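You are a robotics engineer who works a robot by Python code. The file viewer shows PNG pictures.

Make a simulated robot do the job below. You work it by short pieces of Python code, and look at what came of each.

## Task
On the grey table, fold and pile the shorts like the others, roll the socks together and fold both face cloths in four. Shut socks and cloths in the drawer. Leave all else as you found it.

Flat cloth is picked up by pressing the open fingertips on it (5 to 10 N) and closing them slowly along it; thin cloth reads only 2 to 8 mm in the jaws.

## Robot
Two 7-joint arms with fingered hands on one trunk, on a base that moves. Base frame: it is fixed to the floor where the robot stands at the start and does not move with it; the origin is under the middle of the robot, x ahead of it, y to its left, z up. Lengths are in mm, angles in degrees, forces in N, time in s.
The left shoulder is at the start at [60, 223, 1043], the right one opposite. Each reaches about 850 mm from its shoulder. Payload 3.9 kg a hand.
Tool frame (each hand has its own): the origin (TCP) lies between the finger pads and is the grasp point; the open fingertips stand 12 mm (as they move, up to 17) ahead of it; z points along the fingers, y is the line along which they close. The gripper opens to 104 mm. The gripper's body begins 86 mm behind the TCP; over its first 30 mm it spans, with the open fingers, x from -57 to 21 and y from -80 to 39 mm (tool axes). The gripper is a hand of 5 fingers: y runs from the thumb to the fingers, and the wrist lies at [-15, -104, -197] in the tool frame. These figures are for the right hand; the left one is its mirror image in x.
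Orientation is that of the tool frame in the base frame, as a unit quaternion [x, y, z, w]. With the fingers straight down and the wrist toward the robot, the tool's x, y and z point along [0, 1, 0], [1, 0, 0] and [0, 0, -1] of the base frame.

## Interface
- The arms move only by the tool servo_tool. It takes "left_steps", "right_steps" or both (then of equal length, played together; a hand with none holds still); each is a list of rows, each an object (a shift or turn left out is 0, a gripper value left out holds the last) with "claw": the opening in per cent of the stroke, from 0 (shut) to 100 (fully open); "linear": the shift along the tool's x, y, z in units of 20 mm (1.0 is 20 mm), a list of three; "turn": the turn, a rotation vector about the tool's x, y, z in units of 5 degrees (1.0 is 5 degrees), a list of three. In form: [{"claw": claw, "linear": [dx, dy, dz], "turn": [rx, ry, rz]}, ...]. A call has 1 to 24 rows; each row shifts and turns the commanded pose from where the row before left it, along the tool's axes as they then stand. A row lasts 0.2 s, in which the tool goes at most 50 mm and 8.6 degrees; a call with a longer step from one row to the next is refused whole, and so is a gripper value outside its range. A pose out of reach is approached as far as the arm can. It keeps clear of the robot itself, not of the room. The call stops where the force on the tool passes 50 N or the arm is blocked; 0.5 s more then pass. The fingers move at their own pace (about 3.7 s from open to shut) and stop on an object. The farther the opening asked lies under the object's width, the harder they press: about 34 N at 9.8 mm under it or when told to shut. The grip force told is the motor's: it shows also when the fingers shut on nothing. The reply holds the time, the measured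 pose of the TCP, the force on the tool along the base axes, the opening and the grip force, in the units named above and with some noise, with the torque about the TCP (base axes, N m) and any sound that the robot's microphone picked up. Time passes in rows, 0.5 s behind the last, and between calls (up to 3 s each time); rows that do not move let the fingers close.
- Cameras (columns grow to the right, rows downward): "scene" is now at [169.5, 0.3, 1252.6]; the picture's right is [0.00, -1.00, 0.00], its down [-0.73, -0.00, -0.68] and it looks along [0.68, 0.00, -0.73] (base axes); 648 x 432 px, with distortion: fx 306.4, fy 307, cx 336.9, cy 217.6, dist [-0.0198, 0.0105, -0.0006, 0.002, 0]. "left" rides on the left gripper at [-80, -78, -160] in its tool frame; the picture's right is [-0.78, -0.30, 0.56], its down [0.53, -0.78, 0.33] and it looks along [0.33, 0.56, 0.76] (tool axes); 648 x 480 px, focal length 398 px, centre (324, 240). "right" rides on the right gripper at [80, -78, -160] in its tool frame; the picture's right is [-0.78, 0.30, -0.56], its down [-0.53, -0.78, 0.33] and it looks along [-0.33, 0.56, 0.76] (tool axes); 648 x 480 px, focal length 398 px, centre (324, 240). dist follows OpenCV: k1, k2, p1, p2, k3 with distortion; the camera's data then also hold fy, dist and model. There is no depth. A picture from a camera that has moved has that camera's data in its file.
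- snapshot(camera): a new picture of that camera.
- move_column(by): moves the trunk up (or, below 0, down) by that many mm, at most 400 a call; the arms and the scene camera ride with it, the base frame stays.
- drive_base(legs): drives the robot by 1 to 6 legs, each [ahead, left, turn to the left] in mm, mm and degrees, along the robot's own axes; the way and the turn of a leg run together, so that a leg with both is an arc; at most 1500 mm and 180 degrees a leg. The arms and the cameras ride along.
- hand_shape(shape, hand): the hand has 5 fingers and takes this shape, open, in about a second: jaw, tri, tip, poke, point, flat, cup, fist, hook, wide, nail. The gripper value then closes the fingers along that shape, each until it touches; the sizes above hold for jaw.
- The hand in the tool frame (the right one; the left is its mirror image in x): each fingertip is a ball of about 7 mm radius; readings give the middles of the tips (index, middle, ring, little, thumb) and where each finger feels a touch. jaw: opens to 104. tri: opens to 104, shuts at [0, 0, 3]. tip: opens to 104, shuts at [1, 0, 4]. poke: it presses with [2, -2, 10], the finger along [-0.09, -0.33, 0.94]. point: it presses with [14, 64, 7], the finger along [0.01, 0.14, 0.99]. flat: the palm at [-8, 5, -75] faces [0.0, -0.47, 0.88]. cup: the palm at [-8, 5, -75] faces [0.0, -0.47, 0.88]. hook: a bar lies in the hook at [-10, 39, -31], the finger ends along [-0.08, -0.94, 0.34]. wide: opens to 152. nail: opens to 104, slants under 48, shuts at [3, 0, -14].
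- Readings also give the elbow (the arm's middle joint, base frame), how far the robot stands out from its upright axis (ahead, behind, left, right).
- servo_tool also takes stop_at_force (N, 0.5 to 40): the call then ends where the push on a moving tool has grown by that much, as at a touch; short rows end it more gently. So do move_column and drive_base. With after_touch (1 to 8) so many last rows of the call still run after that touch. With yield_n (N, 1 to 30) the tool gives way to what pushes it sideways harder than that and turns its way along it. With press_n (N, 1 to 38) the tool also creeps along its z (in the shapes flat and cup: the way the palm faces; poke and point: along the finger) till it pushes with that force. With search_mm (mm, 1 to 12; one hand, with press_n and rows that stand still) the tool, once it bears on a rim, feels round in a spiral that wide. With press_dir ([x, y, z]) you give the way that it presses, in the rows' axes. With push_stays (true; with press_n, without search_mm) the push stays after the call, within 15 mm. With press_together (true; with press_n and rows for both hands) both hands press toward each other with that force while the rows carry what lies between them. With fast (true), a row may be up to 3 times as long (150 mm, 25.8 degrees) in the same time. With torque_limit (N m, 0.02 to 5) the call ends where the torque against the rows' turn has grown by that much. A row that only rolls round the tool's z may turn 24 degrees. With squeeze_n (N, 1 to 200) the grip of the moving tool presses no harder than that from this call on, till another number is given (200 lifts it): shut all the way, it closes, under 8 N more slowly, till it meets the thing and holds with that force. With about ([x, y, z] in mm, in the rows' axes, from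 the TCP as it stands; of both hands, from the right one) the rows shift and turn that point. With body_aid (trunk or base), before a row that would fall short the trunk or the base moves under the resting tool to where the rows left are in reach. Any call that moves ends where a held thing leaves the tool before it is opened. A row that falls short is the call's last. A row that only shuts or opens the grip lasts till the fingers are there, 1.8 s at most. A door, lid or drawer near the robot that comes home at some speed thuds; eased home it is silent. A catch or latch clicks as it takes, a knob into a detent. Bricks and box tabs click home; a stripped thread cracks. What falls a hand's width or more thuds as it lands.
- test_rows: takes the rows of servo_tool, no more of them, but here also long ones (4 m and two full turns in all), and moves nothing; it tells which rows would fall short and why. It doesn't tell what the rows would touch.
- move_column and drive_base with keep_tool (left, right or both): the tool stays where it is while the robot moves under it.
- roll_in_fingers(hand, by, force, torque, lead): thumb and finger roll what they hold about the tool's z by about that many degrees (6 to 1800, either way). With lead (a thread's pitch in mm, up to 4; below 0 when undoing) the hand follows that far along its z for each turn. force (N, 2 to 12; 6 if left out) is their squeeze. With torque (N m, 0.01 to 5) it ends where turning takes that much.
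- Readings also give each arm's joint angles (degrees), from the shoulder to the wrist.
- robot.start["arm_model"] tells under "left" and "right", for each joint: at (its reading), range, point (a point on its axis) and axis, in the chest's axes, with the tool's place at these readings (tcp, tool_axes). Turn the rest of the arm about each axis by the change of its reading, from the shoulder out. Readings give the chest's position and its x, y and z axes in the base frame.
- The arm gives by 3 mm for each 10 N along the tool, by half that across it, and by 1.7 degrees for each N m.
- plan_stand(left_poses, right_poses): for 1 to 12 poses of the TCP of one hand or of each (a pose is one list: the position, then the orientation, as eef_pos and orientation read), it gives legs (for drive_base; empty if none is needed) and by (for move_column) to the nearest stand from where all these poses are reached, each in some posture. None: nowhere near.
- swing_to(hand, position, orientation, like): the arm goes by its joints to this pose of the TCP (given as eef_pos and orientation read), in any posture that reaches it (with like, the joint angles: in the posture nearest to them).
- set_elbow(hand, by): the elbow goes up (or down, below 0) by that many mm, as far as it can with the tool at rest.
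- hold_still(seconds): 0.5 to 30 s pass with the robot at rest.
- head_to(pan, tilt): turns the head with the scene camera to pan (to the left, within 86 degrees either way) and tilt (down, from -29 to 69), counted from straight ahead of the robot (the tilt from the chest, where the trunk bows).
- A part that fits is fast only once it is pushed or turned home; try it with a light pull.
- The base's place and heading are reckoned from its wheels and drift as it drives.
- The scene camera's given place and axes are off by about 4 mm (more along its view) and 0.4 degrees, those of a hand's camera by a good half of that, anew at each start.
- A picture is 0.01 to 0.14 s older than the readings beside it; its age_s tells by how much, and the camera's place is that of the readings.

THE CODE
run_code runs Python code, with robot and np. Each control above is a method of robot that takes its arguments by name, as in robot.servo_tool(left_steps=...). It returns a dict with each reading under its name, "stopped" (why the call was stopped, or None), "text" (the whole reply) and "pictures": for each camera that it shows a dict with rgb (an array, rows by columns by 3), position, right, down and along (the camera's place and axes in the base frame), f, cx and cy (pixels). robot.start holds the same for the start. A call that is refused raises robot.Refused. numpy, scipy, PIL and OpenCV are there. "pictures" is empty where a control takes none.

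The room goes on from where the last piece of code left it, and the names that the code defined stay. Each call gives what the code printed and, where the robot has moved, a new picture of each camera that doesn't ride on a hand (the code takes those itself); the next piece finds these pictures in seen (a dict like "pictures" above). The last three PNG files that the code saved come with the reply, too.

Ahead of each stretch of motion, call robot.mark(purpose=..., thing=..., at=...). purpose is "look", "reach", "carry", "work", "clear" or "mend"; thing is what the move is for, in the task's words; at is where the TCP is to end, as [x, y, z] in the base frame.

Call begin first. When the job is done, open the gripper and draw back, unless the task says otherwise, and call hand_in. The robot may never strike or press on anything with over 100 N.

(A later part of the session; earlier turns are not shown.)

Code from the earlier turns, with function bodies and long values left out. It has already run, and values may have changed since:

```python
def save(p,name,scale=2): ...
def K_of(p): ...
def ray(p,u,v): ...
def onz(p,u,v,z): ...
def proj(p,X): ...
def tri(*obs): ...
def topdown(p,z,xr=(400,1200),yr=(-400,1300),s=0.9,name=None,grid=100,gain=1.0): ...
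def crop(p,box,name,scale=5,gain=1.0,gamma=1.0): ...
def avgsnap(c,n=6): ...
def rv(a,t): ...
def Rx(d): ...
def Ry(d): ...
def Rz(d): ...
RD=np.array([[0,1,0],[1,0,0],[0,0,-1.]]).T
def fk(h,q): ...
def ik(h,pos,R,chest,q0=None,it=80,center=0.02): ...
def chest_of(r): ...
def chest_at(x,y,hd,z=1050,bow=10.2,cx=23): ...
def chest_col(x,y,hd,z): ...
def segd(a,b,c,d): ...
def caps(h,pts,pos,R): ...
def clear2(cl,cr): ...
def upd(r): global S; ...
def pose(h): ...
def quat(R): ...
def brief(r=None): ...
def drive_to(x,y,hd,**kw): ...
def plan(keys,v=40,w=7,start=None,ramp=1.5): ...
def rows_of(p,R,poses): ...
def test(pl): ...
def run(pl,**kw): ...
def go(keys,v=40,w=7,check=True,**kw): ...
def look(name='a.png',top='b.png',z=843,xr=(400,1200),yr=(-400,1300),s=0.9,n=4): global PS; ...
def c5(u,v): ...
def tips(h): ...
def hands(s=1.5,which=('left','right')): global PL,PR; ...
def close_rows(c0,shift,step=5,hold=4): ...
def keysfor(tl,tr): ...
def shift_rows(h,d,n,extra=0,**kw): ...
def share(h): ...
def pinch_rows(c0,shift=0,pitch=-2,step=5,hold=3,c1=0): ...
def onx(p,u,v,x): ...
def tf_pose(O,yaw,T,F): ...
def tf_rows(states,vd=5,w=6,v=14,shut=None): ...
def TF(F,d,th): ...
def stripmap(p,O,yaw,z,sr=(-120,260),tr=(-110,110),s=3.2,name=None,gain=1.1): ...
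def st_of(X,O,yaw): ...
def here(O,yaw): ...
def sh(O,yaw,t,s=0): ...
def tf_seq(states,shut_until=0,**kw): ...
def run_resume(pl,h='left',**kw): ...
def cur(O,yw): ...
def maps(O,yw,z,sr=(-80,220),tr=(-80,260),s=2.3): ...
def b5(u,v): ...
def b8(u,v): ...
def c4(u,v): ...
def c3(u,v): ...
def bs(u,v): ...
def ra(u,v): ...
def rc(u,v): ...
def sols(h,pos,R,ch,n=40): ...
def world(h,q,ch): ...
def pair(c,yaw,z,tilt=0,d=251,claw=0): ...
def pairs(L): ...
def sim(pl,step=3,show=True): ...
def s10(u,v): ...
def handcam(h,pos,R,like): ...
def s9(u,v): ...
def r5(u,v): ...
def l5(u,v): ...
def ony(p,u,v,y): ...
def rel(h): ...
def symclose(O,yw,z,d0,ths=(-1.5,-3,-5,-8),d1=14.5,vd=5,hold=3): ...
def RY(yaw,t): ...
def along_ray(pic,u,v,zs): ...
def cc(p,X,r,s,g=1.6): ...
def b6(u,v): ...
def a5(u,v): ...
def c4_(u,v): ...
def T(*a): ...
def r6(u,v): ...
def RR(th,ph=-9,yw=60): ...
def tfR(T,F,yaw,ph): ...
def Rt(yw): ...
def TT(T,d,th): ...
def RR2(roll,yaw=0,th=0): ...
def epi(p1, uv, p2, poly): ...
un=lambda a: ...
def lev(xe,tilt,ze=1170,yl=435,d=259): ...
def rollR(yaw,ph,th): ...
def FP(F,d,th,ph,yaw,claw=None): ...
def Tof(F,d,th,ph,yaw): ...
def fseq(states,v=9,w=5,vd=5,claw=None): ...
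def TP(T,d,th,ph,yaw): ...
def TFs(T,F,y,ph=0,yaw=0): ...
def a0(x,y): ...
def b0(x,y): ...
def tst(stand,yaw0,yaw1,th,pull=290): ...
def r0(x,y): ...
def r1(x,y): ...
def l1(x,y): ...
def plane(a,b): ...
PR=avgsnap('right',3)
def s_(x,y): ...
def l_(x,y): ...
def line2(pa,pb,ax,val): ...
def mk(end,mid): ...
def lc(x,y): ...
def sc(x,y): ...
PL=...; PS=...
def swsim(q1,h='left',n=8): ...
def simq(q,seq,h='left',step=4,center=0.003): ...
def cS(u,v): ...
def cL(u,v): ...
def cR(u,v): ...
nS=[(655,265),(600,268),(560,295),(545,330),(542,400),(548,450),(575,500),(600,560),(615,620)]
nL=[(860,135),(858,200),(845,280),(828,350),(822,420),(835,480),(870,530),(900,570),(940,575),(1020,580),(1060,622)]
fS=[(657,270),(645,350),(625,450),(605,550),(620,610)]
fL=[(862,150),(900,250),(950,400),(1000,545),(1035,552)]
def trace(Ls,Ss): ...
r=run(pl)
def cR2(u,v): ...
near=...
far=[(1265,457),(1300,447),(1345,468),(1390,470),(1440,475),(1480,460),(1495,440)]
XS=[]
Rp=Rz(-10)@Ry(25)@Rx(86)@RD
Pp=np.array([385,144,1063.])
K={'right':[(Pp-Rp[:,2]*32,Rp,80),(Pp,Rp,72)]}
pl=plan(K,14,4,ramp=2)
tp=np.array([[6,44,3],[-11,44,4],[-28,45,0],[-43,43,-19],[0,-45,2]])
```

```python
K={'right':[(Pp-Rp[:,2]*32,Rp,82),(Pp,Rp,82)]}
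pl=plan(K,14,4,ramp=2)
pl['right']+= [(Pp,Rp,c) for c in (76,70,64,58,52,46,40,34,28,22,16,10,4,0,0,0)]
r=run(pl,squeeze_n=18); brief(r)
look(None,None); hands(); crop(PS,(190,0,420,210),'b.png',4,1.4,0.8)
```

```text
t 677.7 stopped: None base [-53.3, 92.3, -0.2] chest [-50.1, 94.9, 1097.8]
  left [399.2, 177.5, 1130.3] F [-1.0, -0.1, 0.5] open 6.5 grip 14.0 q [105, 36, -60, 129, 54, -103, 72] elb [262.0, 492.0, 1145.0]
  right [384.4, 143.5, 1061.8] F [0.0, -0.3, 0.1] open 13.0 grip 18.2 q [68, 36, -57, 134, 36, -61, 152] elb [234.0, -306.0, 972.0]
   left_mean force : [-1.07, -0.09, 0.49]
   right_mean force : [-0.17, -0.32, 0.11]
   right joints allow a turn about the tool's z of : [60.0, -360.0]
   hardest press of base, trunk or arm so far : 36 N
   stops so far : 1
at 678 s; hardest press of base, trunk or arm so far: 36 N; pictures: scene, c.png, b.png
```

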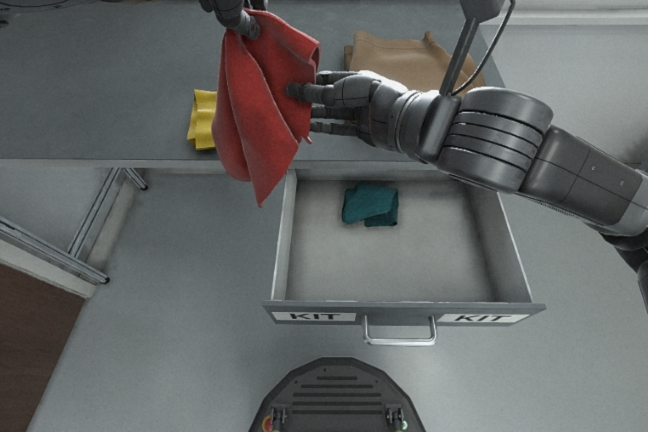

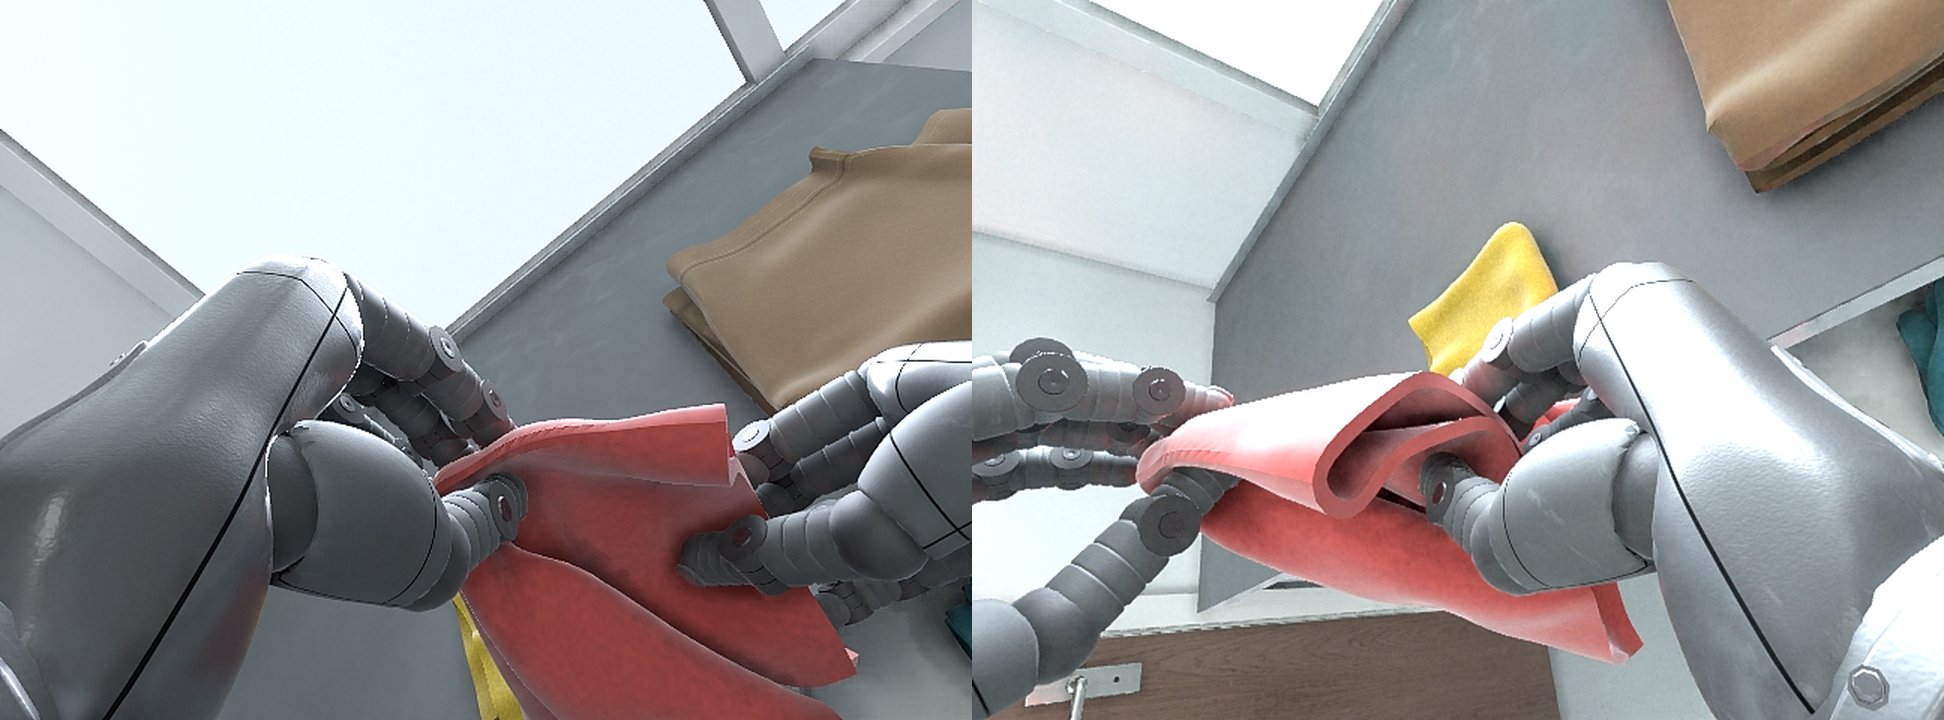

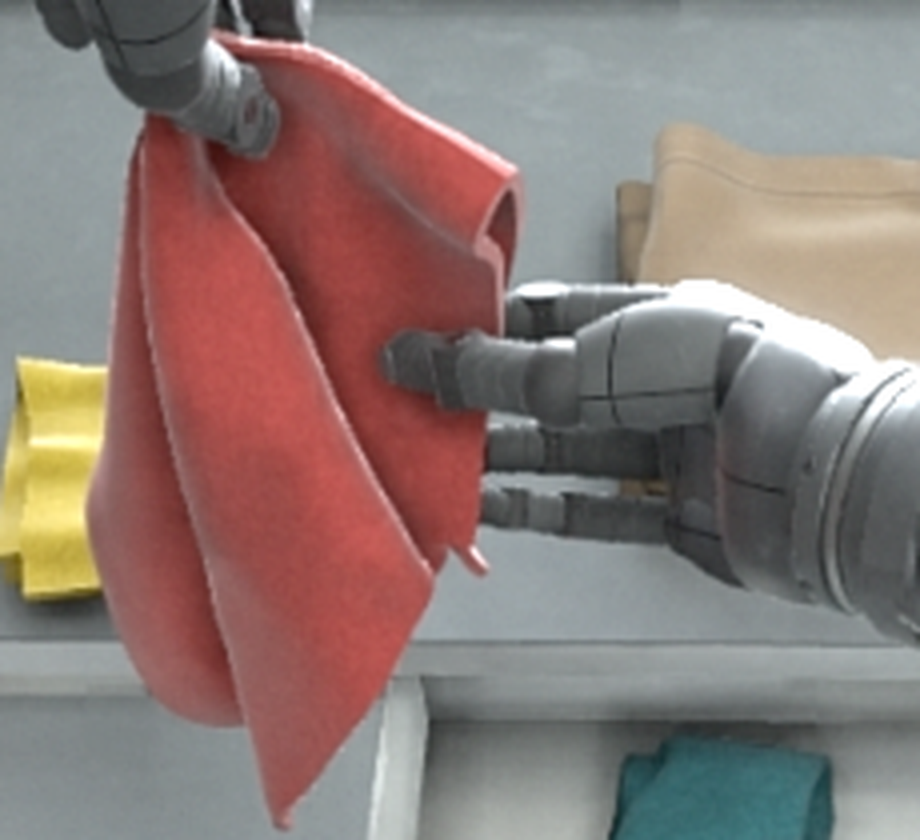

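```python
pL,RL=pose('left');pR,RR=pose('right')
d=np.array([0,-25,38.])
K={'left':[(pL+d*0.7,RY(-8,-28),0),(pL+d+[0,0,4],RY(-8,-30),38),((402,215,1192),RY(-6,-32),38),((430,300,1160),RY(-4,-30),38),((480,350,1090),RY(0,-26),38)],
   'right':[(pR+d*0.7,RR,0),(pR+d,Rz(-8)@Ry(24)@Rx(83)@RD,0),((376,90,1118),Rz(3)@Ry(20)@Rx(68)@RD,0),((348,25,1125),Rz(38)@Ry(8)@Rx(30)@RD,0),((322,-35,1112),Rz(82)@Rx(0)@RD,0)]}
pl=plan(K,[12,5,20,22,22],6,ramp=2)
print(len(pl['left']),test(pl)); sim(pl,2)
print([p[2] for p in pl['left']])
```

```text
32 every row is in reach
0 l e0 q[107, 36, -62, 129, 55, -101, 73] elb[259, 495, 1153] wr[224, 216, 1266] | r e0 q[66, 35, -54, 134, 36, -62, 150] elb[233, -302, 963] wr[257, -37, 1107] gap -12
2 l e0 q[112, 35, -65, 127, 56, -100, 75] elb[256, 489, 1178] wr[220, 205, 1278] | r e0 q[65, 34, -49, 134, 41, -65, 146] elb[231, -301, 960] wr[257, -48, 1124] gap -13
4 l e0 q[117, 34, -68, 126, 57, -98, 77] elb[251, 486, 1197] wr[217, 198, 1285] | r e0 q[65, 33, -44, 134, 45, -67, 142] elb[232, -299, 958] wr[260, -56, 1137] gap -11
6 l e0 q[120, 34, -71, 126, 58, -96, 79] elb[245, 485, 1212] wr[215, 194, 1290] | r e0 q[65, 33, -42, 132, 50, -68, 138] elb[234, -298, 960] wr[265, -63, 1148] gap -9
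8 l e0 q[123, 38, -72, 126, 59, -94, 78] elb[230, 502, 1219] wr[212, 210, 1298] | r e0 q[70, 36, -40, 128, 64, -68, 125] elb[236, -312, 985] wr[285, -81, 1175] gap 9
10 l e0 q[124, 45, -72, 128, 61, -91, 74] elb[206, 533, 1213] wr[212, 244, 1304] | r e0 q[75, 38, -40, 123, 77, -70, 111] elb[238, -323, 1010] wr[304, -99, 1204] gap 49
12 l e0 q[124, 49, -72, 128, 62, -89, 72] elb[190, 552, 1205] wr[214, 266, 1304] | r e0 q[79, 39, -40, 118, 87, -72, 96] elb[239, -328, 1028] wr[320, -112, 1224] gap 82
14 l e0 q[124, 53, -73, 128, 62, -87, 70] elb[178, 566, 1196] wr[219, 284, 1301] | r e0 q[82, 39, -41, 114, 93, -76, 82] elb[242, -328, 1044] wr[333, -119, 1243] gap 111
16 l e0 q[123, 56, -73, 128, 62, -85, 68] elb[168, 577, 1187] wr[225, 300, 1295] | r e0 q[86, 39, -42, 110, 98, -81, 69] elb[247, -326, 1061] wr[343, -121, 1262] gap 138
18 l e0 q[121, 58, -74, 128, 62, -83, 66] elb[159, 585, 1177] wr[233, 313, 1288] | r e0 q[90, 38, -44, 107, 102, -86, 58] elb[251, -323, 1079] wr[350, -119, 1280] gap 165
20 l e0 q[119, 61, -74, 128, 61, -81, 64] elb[152, 593, 1168] wr[240, 325, 1281] | r e0 q[94, 38, -47, 104, 105, -90, 48] elb[254, -319, 1097] wr[353, -114, 1297] gap 176
22 l e0 q[118, 62, -75, 127, 60, -80, 63] elb[147, 598, 1161] wr[249, 335, 1273] | r e0 q[96, 39, -48, 104, 107, -91, 36] elb[251, -323, 1106] wr[351, -117, 1305] gap 187
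24 l e0 q[116, 64, -75, 126, 59, -78, 62] elb[143, 601, 1153] wr[260, 345, 1263] | r e0 q[97, 40, -49, 104, 109, -91, 25] elb[246, -329, 1110] wr[346, -123, 1308] gap 199
26 l e0 q[114, 65, -76, 125, 57, -77, 61] elb[140, 604, 1145] wr[272, 353, 1251] | r e0 q[98, 42, -49, 105, 111, -92, 13] elb[240, -336, 1112] wr[340, -129, 1310] gap 209
28 l e0 q[111, 65, -77, 124, 55, -75, 61] elb[140, 606, 1137] wr[285, 360, 1237] | r e0 q[98, 43, -49, 107, 113, -92, 2] elb[234, -343, 1114] wr[332, -134, 1310] gap 219
30 l e0 q[109, 65, -78, 123, 53, -73, 61] elb[140, 606, 1131] wr[298, 364, 1224] | r e0 q[98, 45, -49, 109, 115, -92, -8] elb[227, -351, 1115] wr[324, -140, 1309] gap 229
31 l e0 q[108, 65, -77, 122, 53, -73, 61] elb[141, 606, 1129] wr[300, 365, 1222] | r e0 q[99, 46, -50, 109, 115, -92, -9] elb[225, -353, 1117] wr[322, -140, 1309] gap 230
[0, 0, 0, 38, 38, 38, 38, 38, 38, 38, 38, 38, 38, 38, 38, 38, 38, 38, 38, 38, 38, 38, 38, 38, 38, 38, 38, 38, 38, 38, 38, 38]
at 678 s; hardest press of base, trunk or arm so far: 36 N; pictures: scene
```

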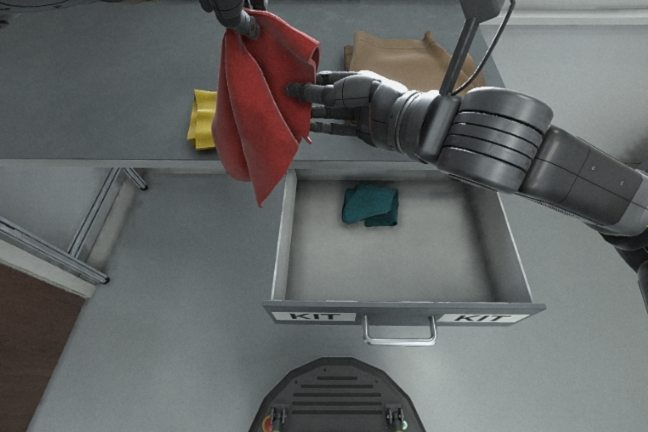

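```python
robot.mark(purpose='carry',thing='red face cloth',at=[322,-35,1112])
r=run(pl); brief(r)
look('a.png',None); hands()
```

```text
t 686.2 stopped: None base [-53.3, 92.3, -0.2] chest [-50.3, 95.4, 1097.8]
  left [479.7, 350.6, 1090.2] F [-0.9, -0.2, 1.3] open 40.0 grip 0.1 q [95, 63, -61, 123, 51, -79, 56] elb [154.0, 601.0, 1098.0]
  right [322.2, -34.5, 1111.5] F [0.0, -0.1, -0.7] open 12.6 grip 17.9 q [94, 42, -42, 109, 112, -97, -7] elb [238.0, -339.0, 1097.0]
   left joints allow a turn about the tool's z of : [210.0, -120.0]
   right joints allow a turn about the tool's z of : [220.0, -140.0]
   hardest press of base, trunk or arm so far : 36 N
   stops so far : 1
at 687 s; hardest press of base, trunk or arm so far: 36 N; pictures: scene, a.png, c.png
```

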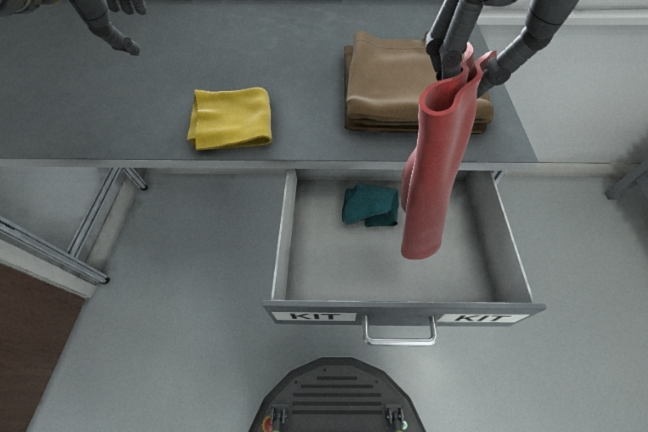

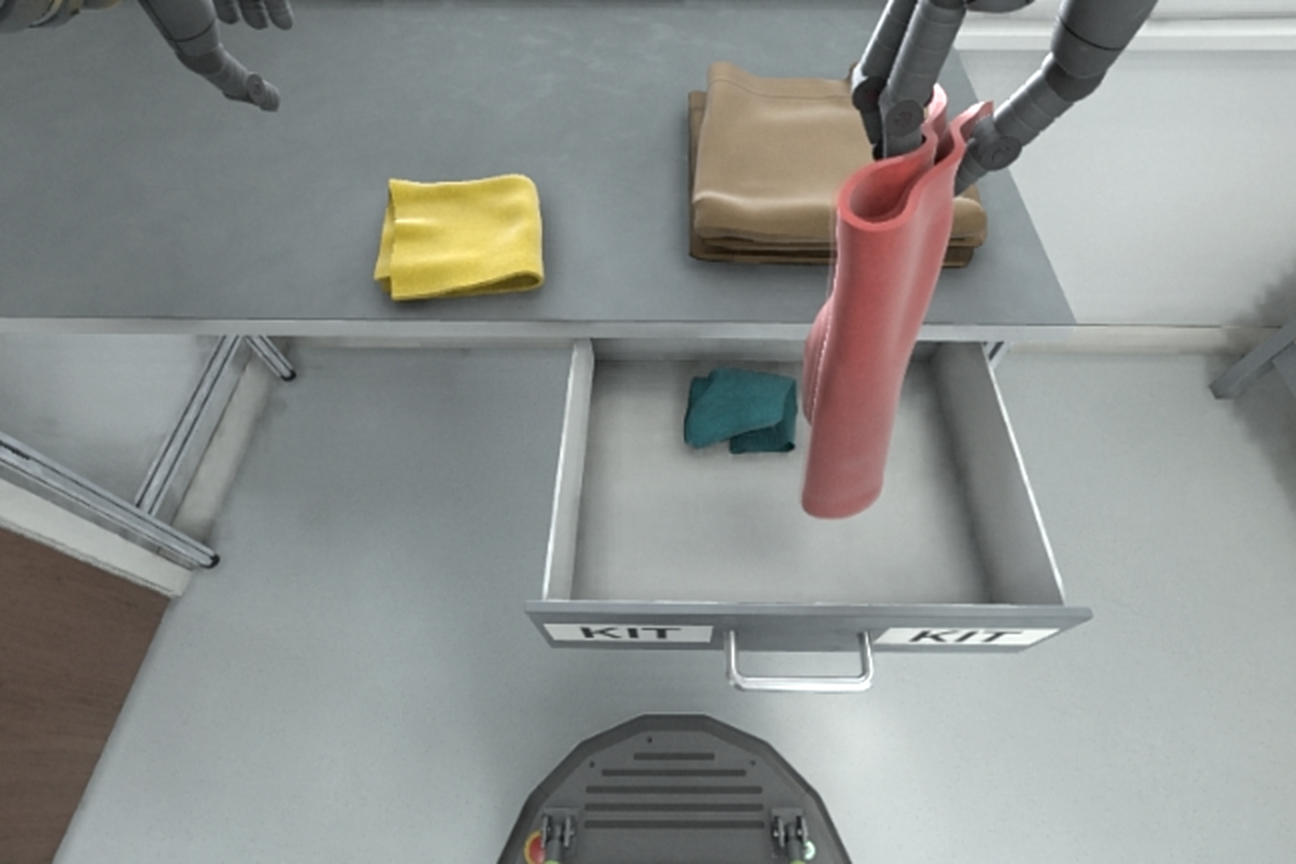

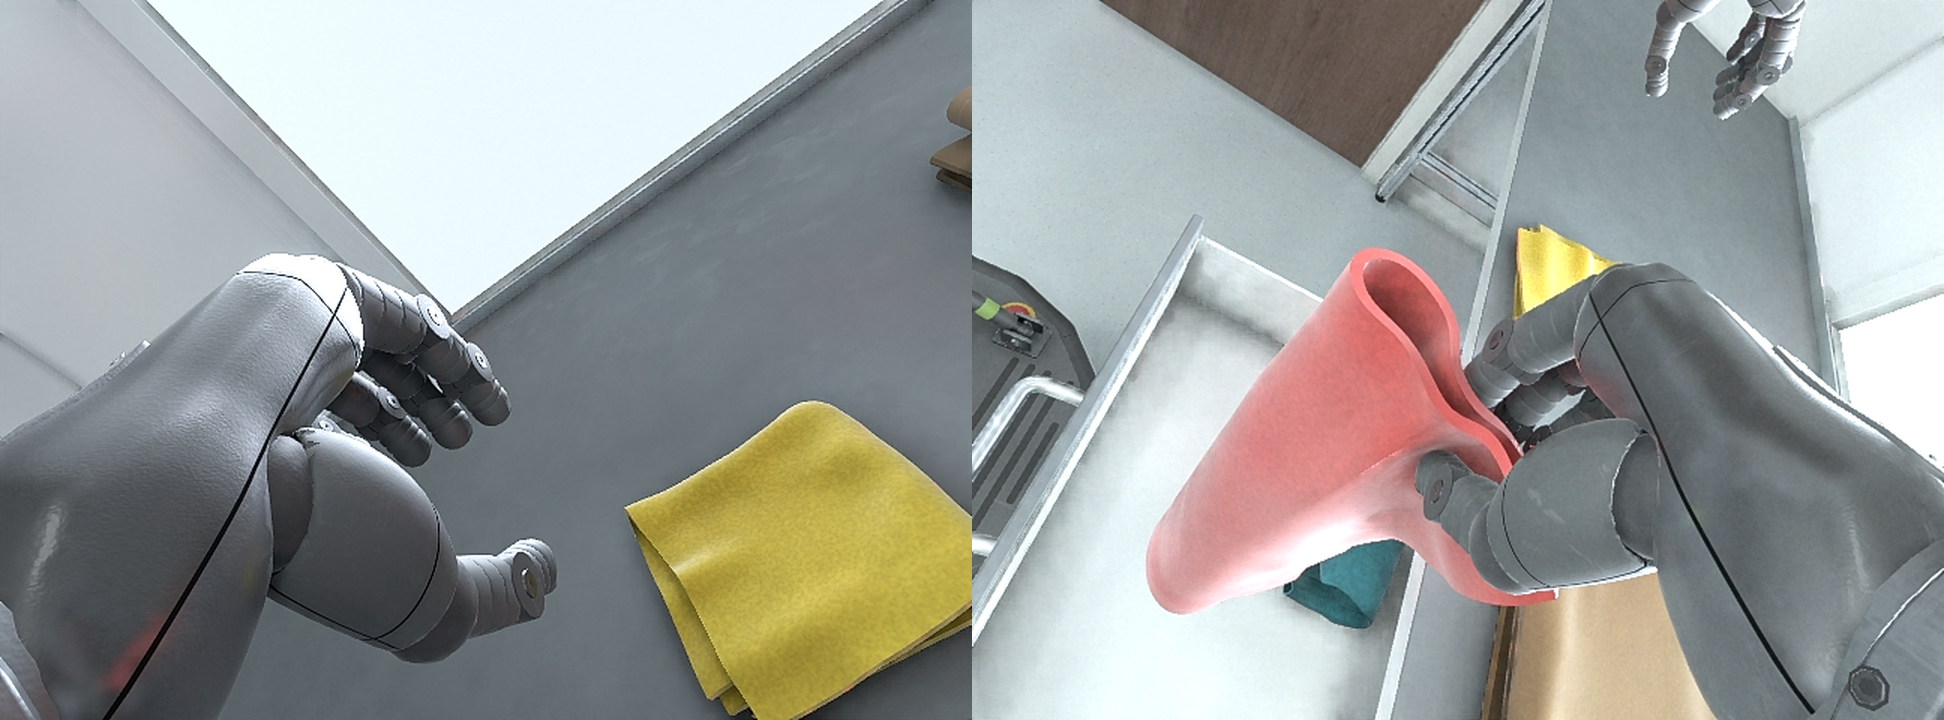

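```python
PS=avgsnap('scene',3);PR=avgsnap('right',2)
crop(PS,(380,20,520,280),'a.png',4,1.3,0.85)
crop(PR,(90,140,420,430),'b.png',4,1.0,1.0)
print(tips('right'))
```

```text
[[ 316.7  -17.9 1107.6]
 [ 334.6  -23.4 1109. ]
 [ 349.7  -28.  1111.4]
 [ 366.6  -29.6 1122.5]
 [ 318.7  -34.9 1112.5]]
at 687 s; hardest press of base, trunk or arm so far: 36 N; pictures: a.png, b.png
```

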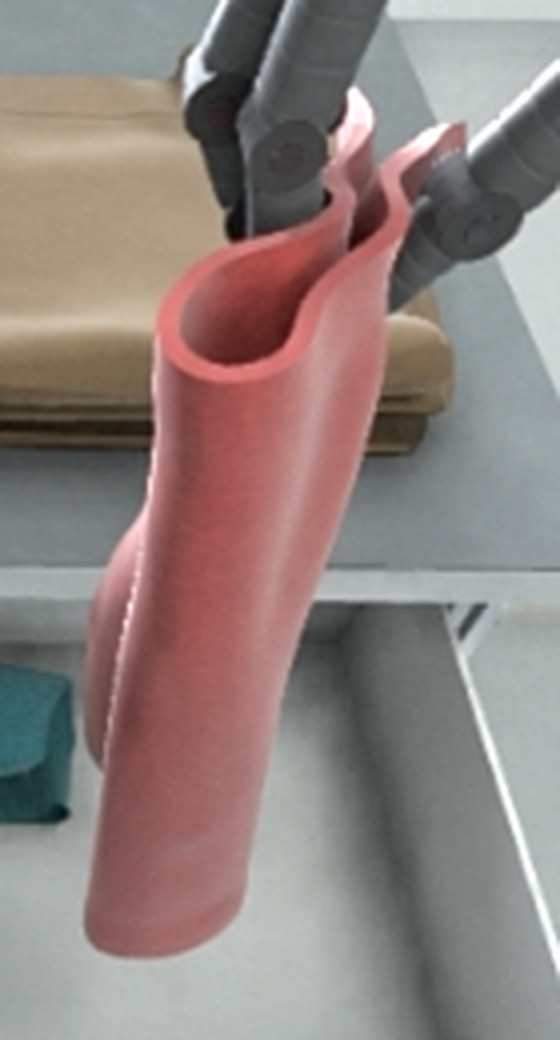

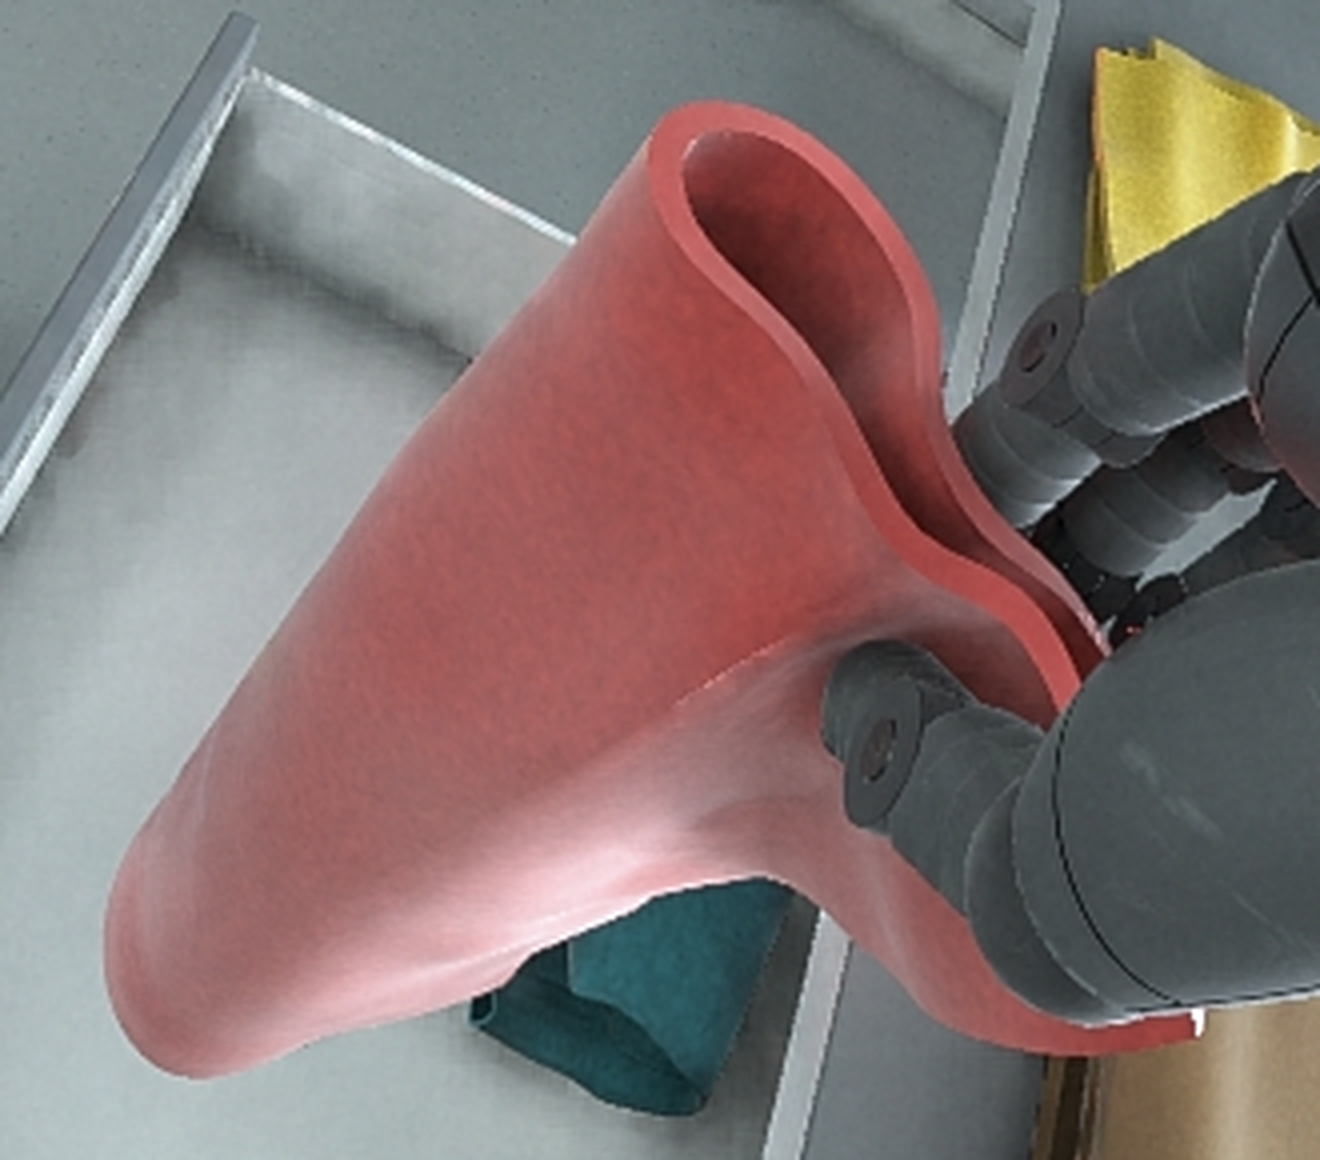

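```python
def cS(u,v): return (PS,380+u/4,20+v/4)
def cR(u,v): return (PR,90+u/4,140+v/4)
print('apex',tri(cS(195,365),cR(680,115)))
print('corner thumb side',tri(cS(465,125),cR(1203,1025)))
print('tube bottom',tri(cS(150,957),cR(115,990)))
for z in (860,845,830):
    print(z,'scene',[onz(*cS(*a),z).round().tolist() for a in ((85,925),(150,957),(245,900),(100,765),(88,690))])
    print(z,'right',[onz(*cR(*a),z).round().tolist() for a in ((105,930),(190,1078),(330,1040),(505,985))])
print(PR['position'],PS['position'])
```

```text
apex (array([ 270.9,   18.9, 1121.9]), [0.7, 0.7])
corner thumb side (array([ 365. ,  -62.6, 1119.5]), [1.7, 1.7])
tube bottom (array([295.1, -57.1, 766.7]), [3.1, 3.1])
860 scene [[270.0, -5.0, 860.0], [257.0, -28.0, 860.0], [280.0, -69.0, 860.0], [343.0, -20.0, 860.0], [381.0, -19.0, 860.0]]
860 right [[275.0, -56.0, 860.0], [304.0, -80.0, 860.0], [330.0, -65.0, 860.0], [367.0, -43.0, 860.0]]
845 scene [[277.0, -9.0, 845.0], [263.0, -33.0, 845.0], [288.0, -75.0, 845.0], [353.0, -24.0, 845.0], [392.0, -23.0, 845.0]]
845 right [[276.0, -54.0, 845.0], [306.0, -79.0, 845.0], [334.0, -64.0, 845.0], [372.0, -41.0, 845.0]]
830 scene [[284.0, -12.0, 830.0], [270.0, -37.0, 830.0], [295.0, -80.0, 830.0], [362.0, -28.0, 830.0], [403.0, -27.0, 830.0]]
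830 right [[278.0, -52.0, 830.0], [309.0, -78.0, 830.0], [337.0, -63.0, 830.0], [377.0, -39.0, 830.0]]
[ 233.1 -100.4 1272.4] [  68.4   94.8 1289.1]
at 687 s; hardest press of base, trunk or arm so far: 36 N; pictures: none, as the robot has not moved
```

```python
K={'right':[((308,10,1050),RY(82,0),0),((304,22,992),RY(82,-2),0),((303,-25,950),RY(84,-6),0),((303,-110,895),RY(88,-9),0),((303,-192,852),RY(92,-8),0)]}
pl=plan(K,[14,12,13,14,14],5,ramp=2.5)
print(len(pl['right']),test(pl)); sim(pl,4)
K2={'right':K['right']+[((303,-160,845),RY(96,8),0),((303,-100,805),RY(98,28),0),((303,-55,745),RY(98,42),0)]}
sim(plan(K2,14,5),40)
```

```text
32 every row is in reach
0 r e0 q[94, 43, -44, 109, 112, -96, -7] elb[236, -341, 1100] wr[323, -138, 1307] gap 229
4 r e0 q[94, 43, -51, 115, 110, -87, -5] elb[235, -342, 1095] wr[312, -106, 1270] gap 200
8 r e0 q[90, 44, -56, 121, 105, -80, -4] elb[230, -347, 1077] wr[306, -91, 1221] gap 195
12 r e0 q[83, 49, -59, 125, 101, -73, -8] elb[211, -364, 1052] wr[304, -101, 1170] gap 218
16 r e0 q[75, 59, -57, 126, 105, -68, -21] elb[160, -401, 1038] wr[305, -152, 1134] gap 273
20 r e0 q[67, 67, -55, 124, 111, -65, -37] elb[113, -425, 1035] wr[310, -203, 1099] gap 330
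24 r e0 q[60, 74, -53, 119, 118, -65, -53] elb[76, -439, 1041] wr[315, -254, 1068] gap 330
28 r e0 q[55, 78, -52, 114, 122, -68, -67] elb[54, -446, 1048] wr[320, -301, 1043] gap 330
31 r e0 q[52, 79, -52, 110, 124, -70, -73] elb[47, -448, 1050] wr[323, -322, 1033] gap 330
0 r e0 q[94, 42, -44, 109, 112, -96, -7] elb[236, -340, 1099] wr[322, -136, 1306] gap 227
40 r e0 q[72, 41, -81, 119, 70, -92, -22] elb[224, -327, 987] wr[313, -38, 993] gap 286
43 r e0 q[73, 34, -89, 115, 66, -92, -17] elb[246, -294, 982] wr[310, 1, 961] gap 275
at 687 s; hardest press of base, trunk or arm so far: 36 N; pictures: scene
```

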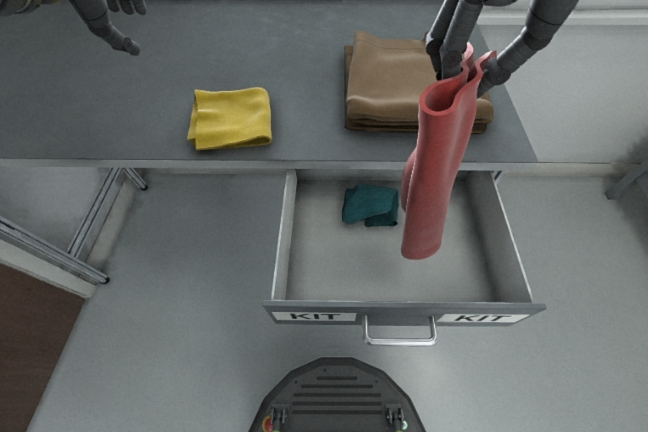

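```python
robot.mark(purpose='work',thing='red face cloth: second fold, in the drawer',at=[303,-192,852])
PLN=pl
r=run({'right':PLN['right'][:19]}); brief(r)
look('a.png',None,n=2); hands(1.5,('right',))
```

```text
t 691.3 stopped: None base [-53.3, 92.3, -0.2] chest [-50.9, 94.7, 1097.9]
  left [479.6, 349.3, 1090.1] F [-0.9, -0.3, 1.3] open 40.0 grip 0.1 q [94, 63, -61, 123, 51, -79, 56] elb [155.0, 601.0, 1098.0]
  right [303.5, -49.5, 932.1] F [0.1, 0.0, -0.3] open 12.6 grip 17.7 q [61, 59, -43, 126, 104, -73, -26] elb [139.0, -404.0, 1003.0]
   right joints allow a turn about the tool's z of : [50.0, -170.0]
   hardest press of base, trunk or arm so far : 36 N
   stops so far : 1
at 692 s; hardest press of base, trunk or arm so far: 36 N; pictures: scene, a.png, c.png
```

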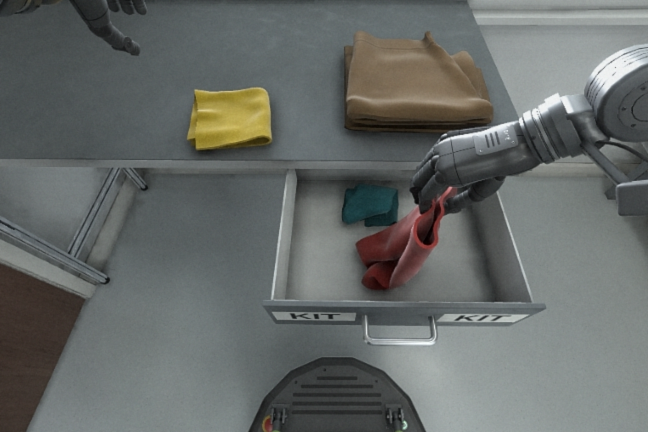

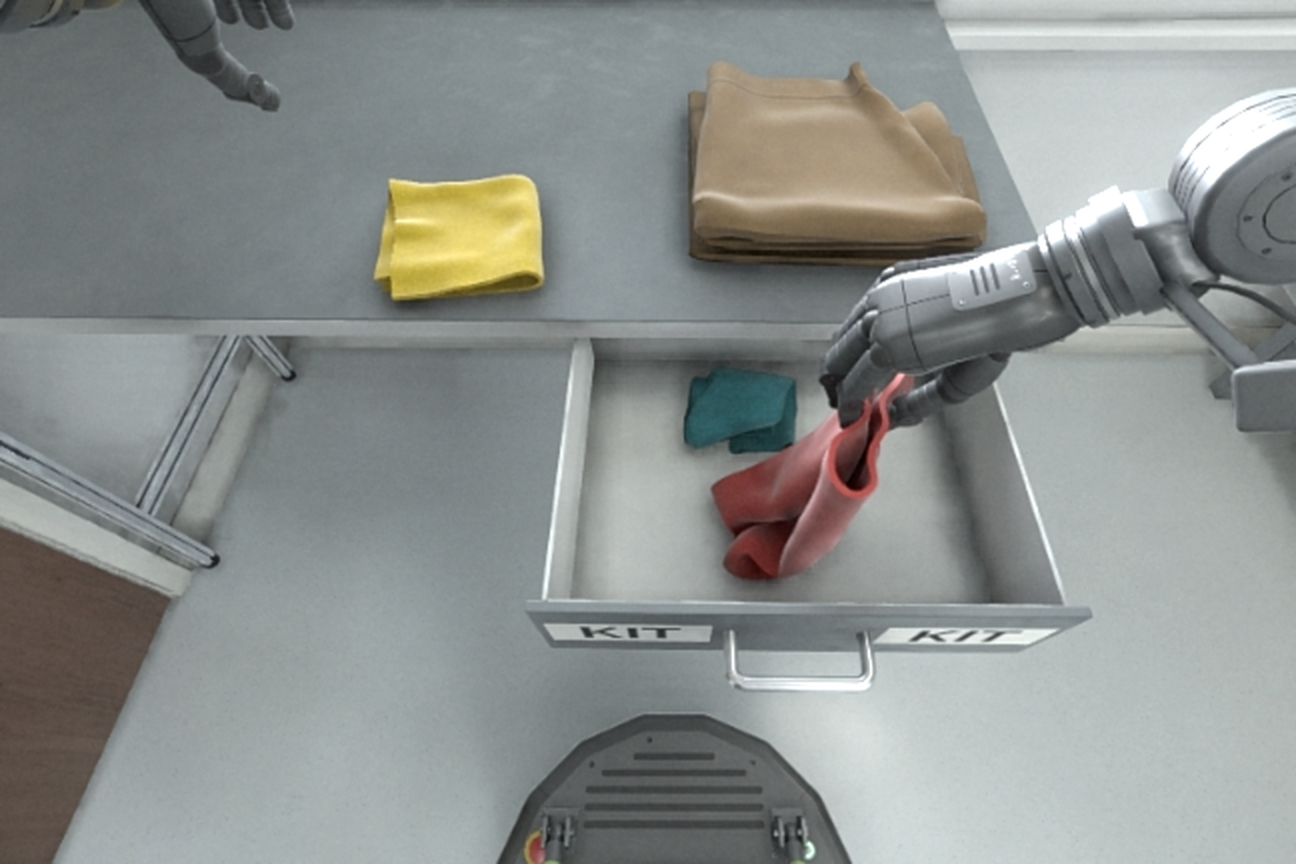

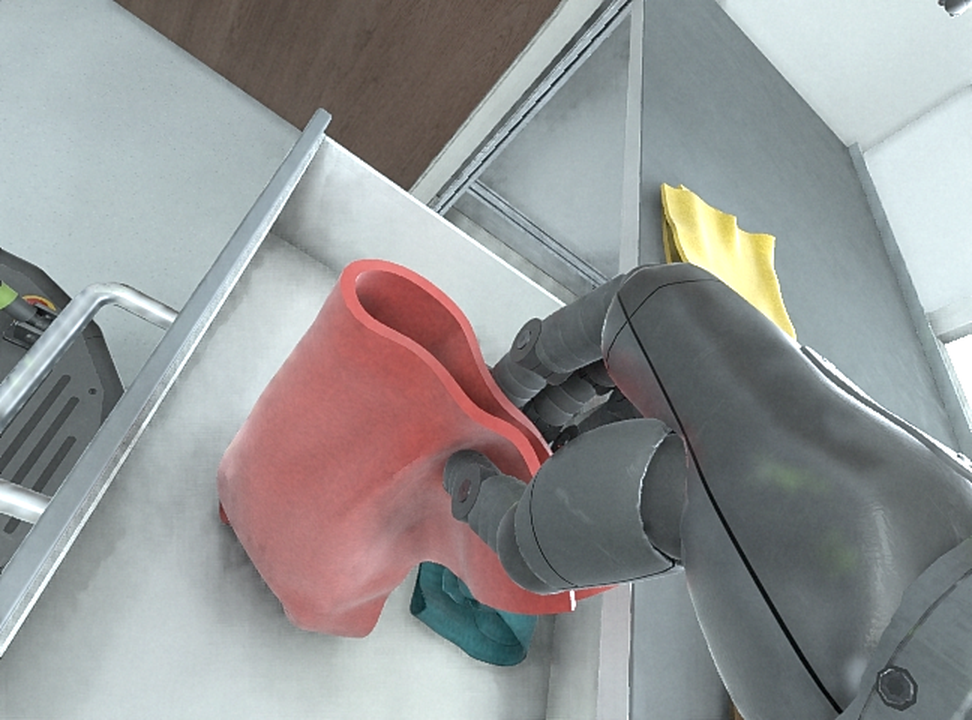

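```python
PS=avgsnap('scene',6)
crop(PS,(335,175,475,305),'a.png',8,1.7,0.75)
for a in [(356,244),(366,267),(362,282),(383,289),(398,286)]: print(a,onz(PS,*a,718).round())
print(onz(PR,370/1.5,633/1.5,718).round(),onz(PR,300/1.5,628/1.5,718).round(),onz(PR,223/1.5,520/1.5,718).round())
```

```text
(356, 244) [354.  53. 718.]
(366, 267) [303.  35. 718.]
(362, 282) [272.  45. 718.]
(383, 289) [257.   5. 718.]
(398, 286) [263. -24. 718.]
[380. -55. 718.] [336. -64. 718.] [272. -23. 718.]
at 692 s; hardest press of base, trunk or arm so far: 36 N; pictures: a.png
```

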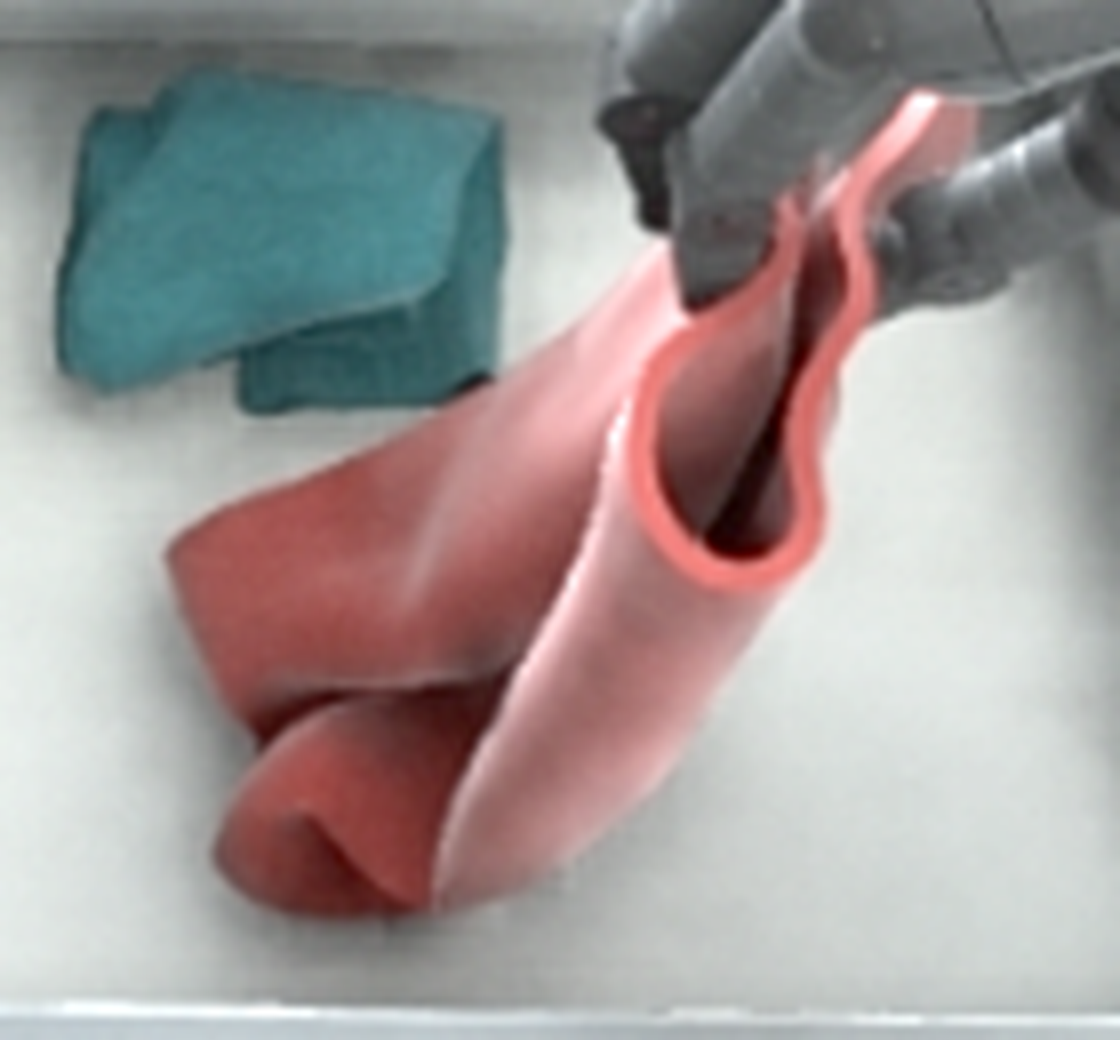

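```python
PR=avgsnap('right',6)
crop(PR,(130,280,330,450),'a.png',7,1.0,1.2)
```

```text
at 692 s; hardest press of base, trunk or arm so far: 36 N; pictures: a.png
```

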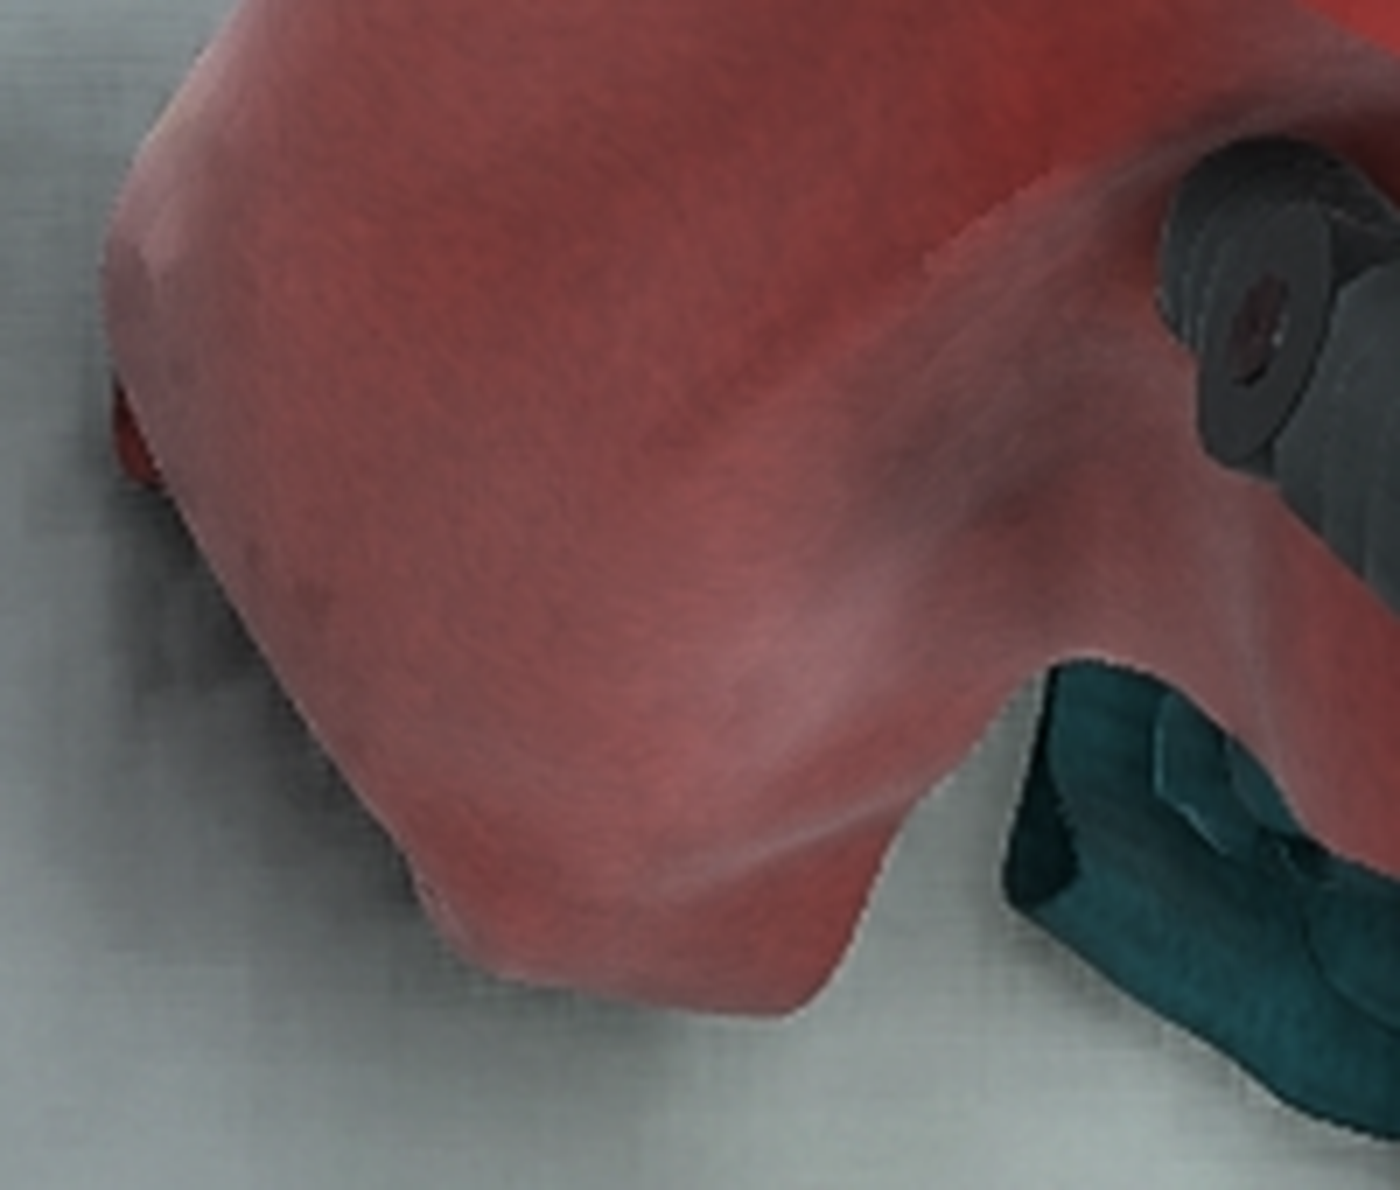

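```python
K={'right':[((303,-120,912),RY(86,-9),0),((303,-198,858),RY(90,-9),0)]}
pl=plan(K,14,5,ramp=2); print(test(pl))
r=run(pl); brief(r)
look('a.png',None,n=4); hands(1.5,('right',)); crop(PS,(335,175,535,305),'b.png',6,1.7,0.75)
```

```text
every row is in reach
t 696.0 stopped: None base [-53.3, 92.3, -0.2] chest [-51.0, 94.4, 1097.9]
  left [479.5, 349.0, 1090.3] F [-0.7, -0.2, 1.4] open 40.0 grip 0.1 q [94, 63, -61, 123, 51, -79, 56] elb [155.0, 601.0, 1098.0]
  right [304.8, -197.4, 858.6] F [-0.2, -0.2, -0.3] open 12.6 grip 17.5 q [40, 78, -36, 110, 123, -72, -71] elb [40.0, -447.0, 1038.0]
   right joints allow a turn about the tool's z of : [50.0, -140.0]
   hardest press of base, trunk or arm so far : 36 N
   stops so far : 1
at 696 s; hardest press of base, trunk or arm so far: 36 N; pictures: scene, a.png, c.png, b.png
```

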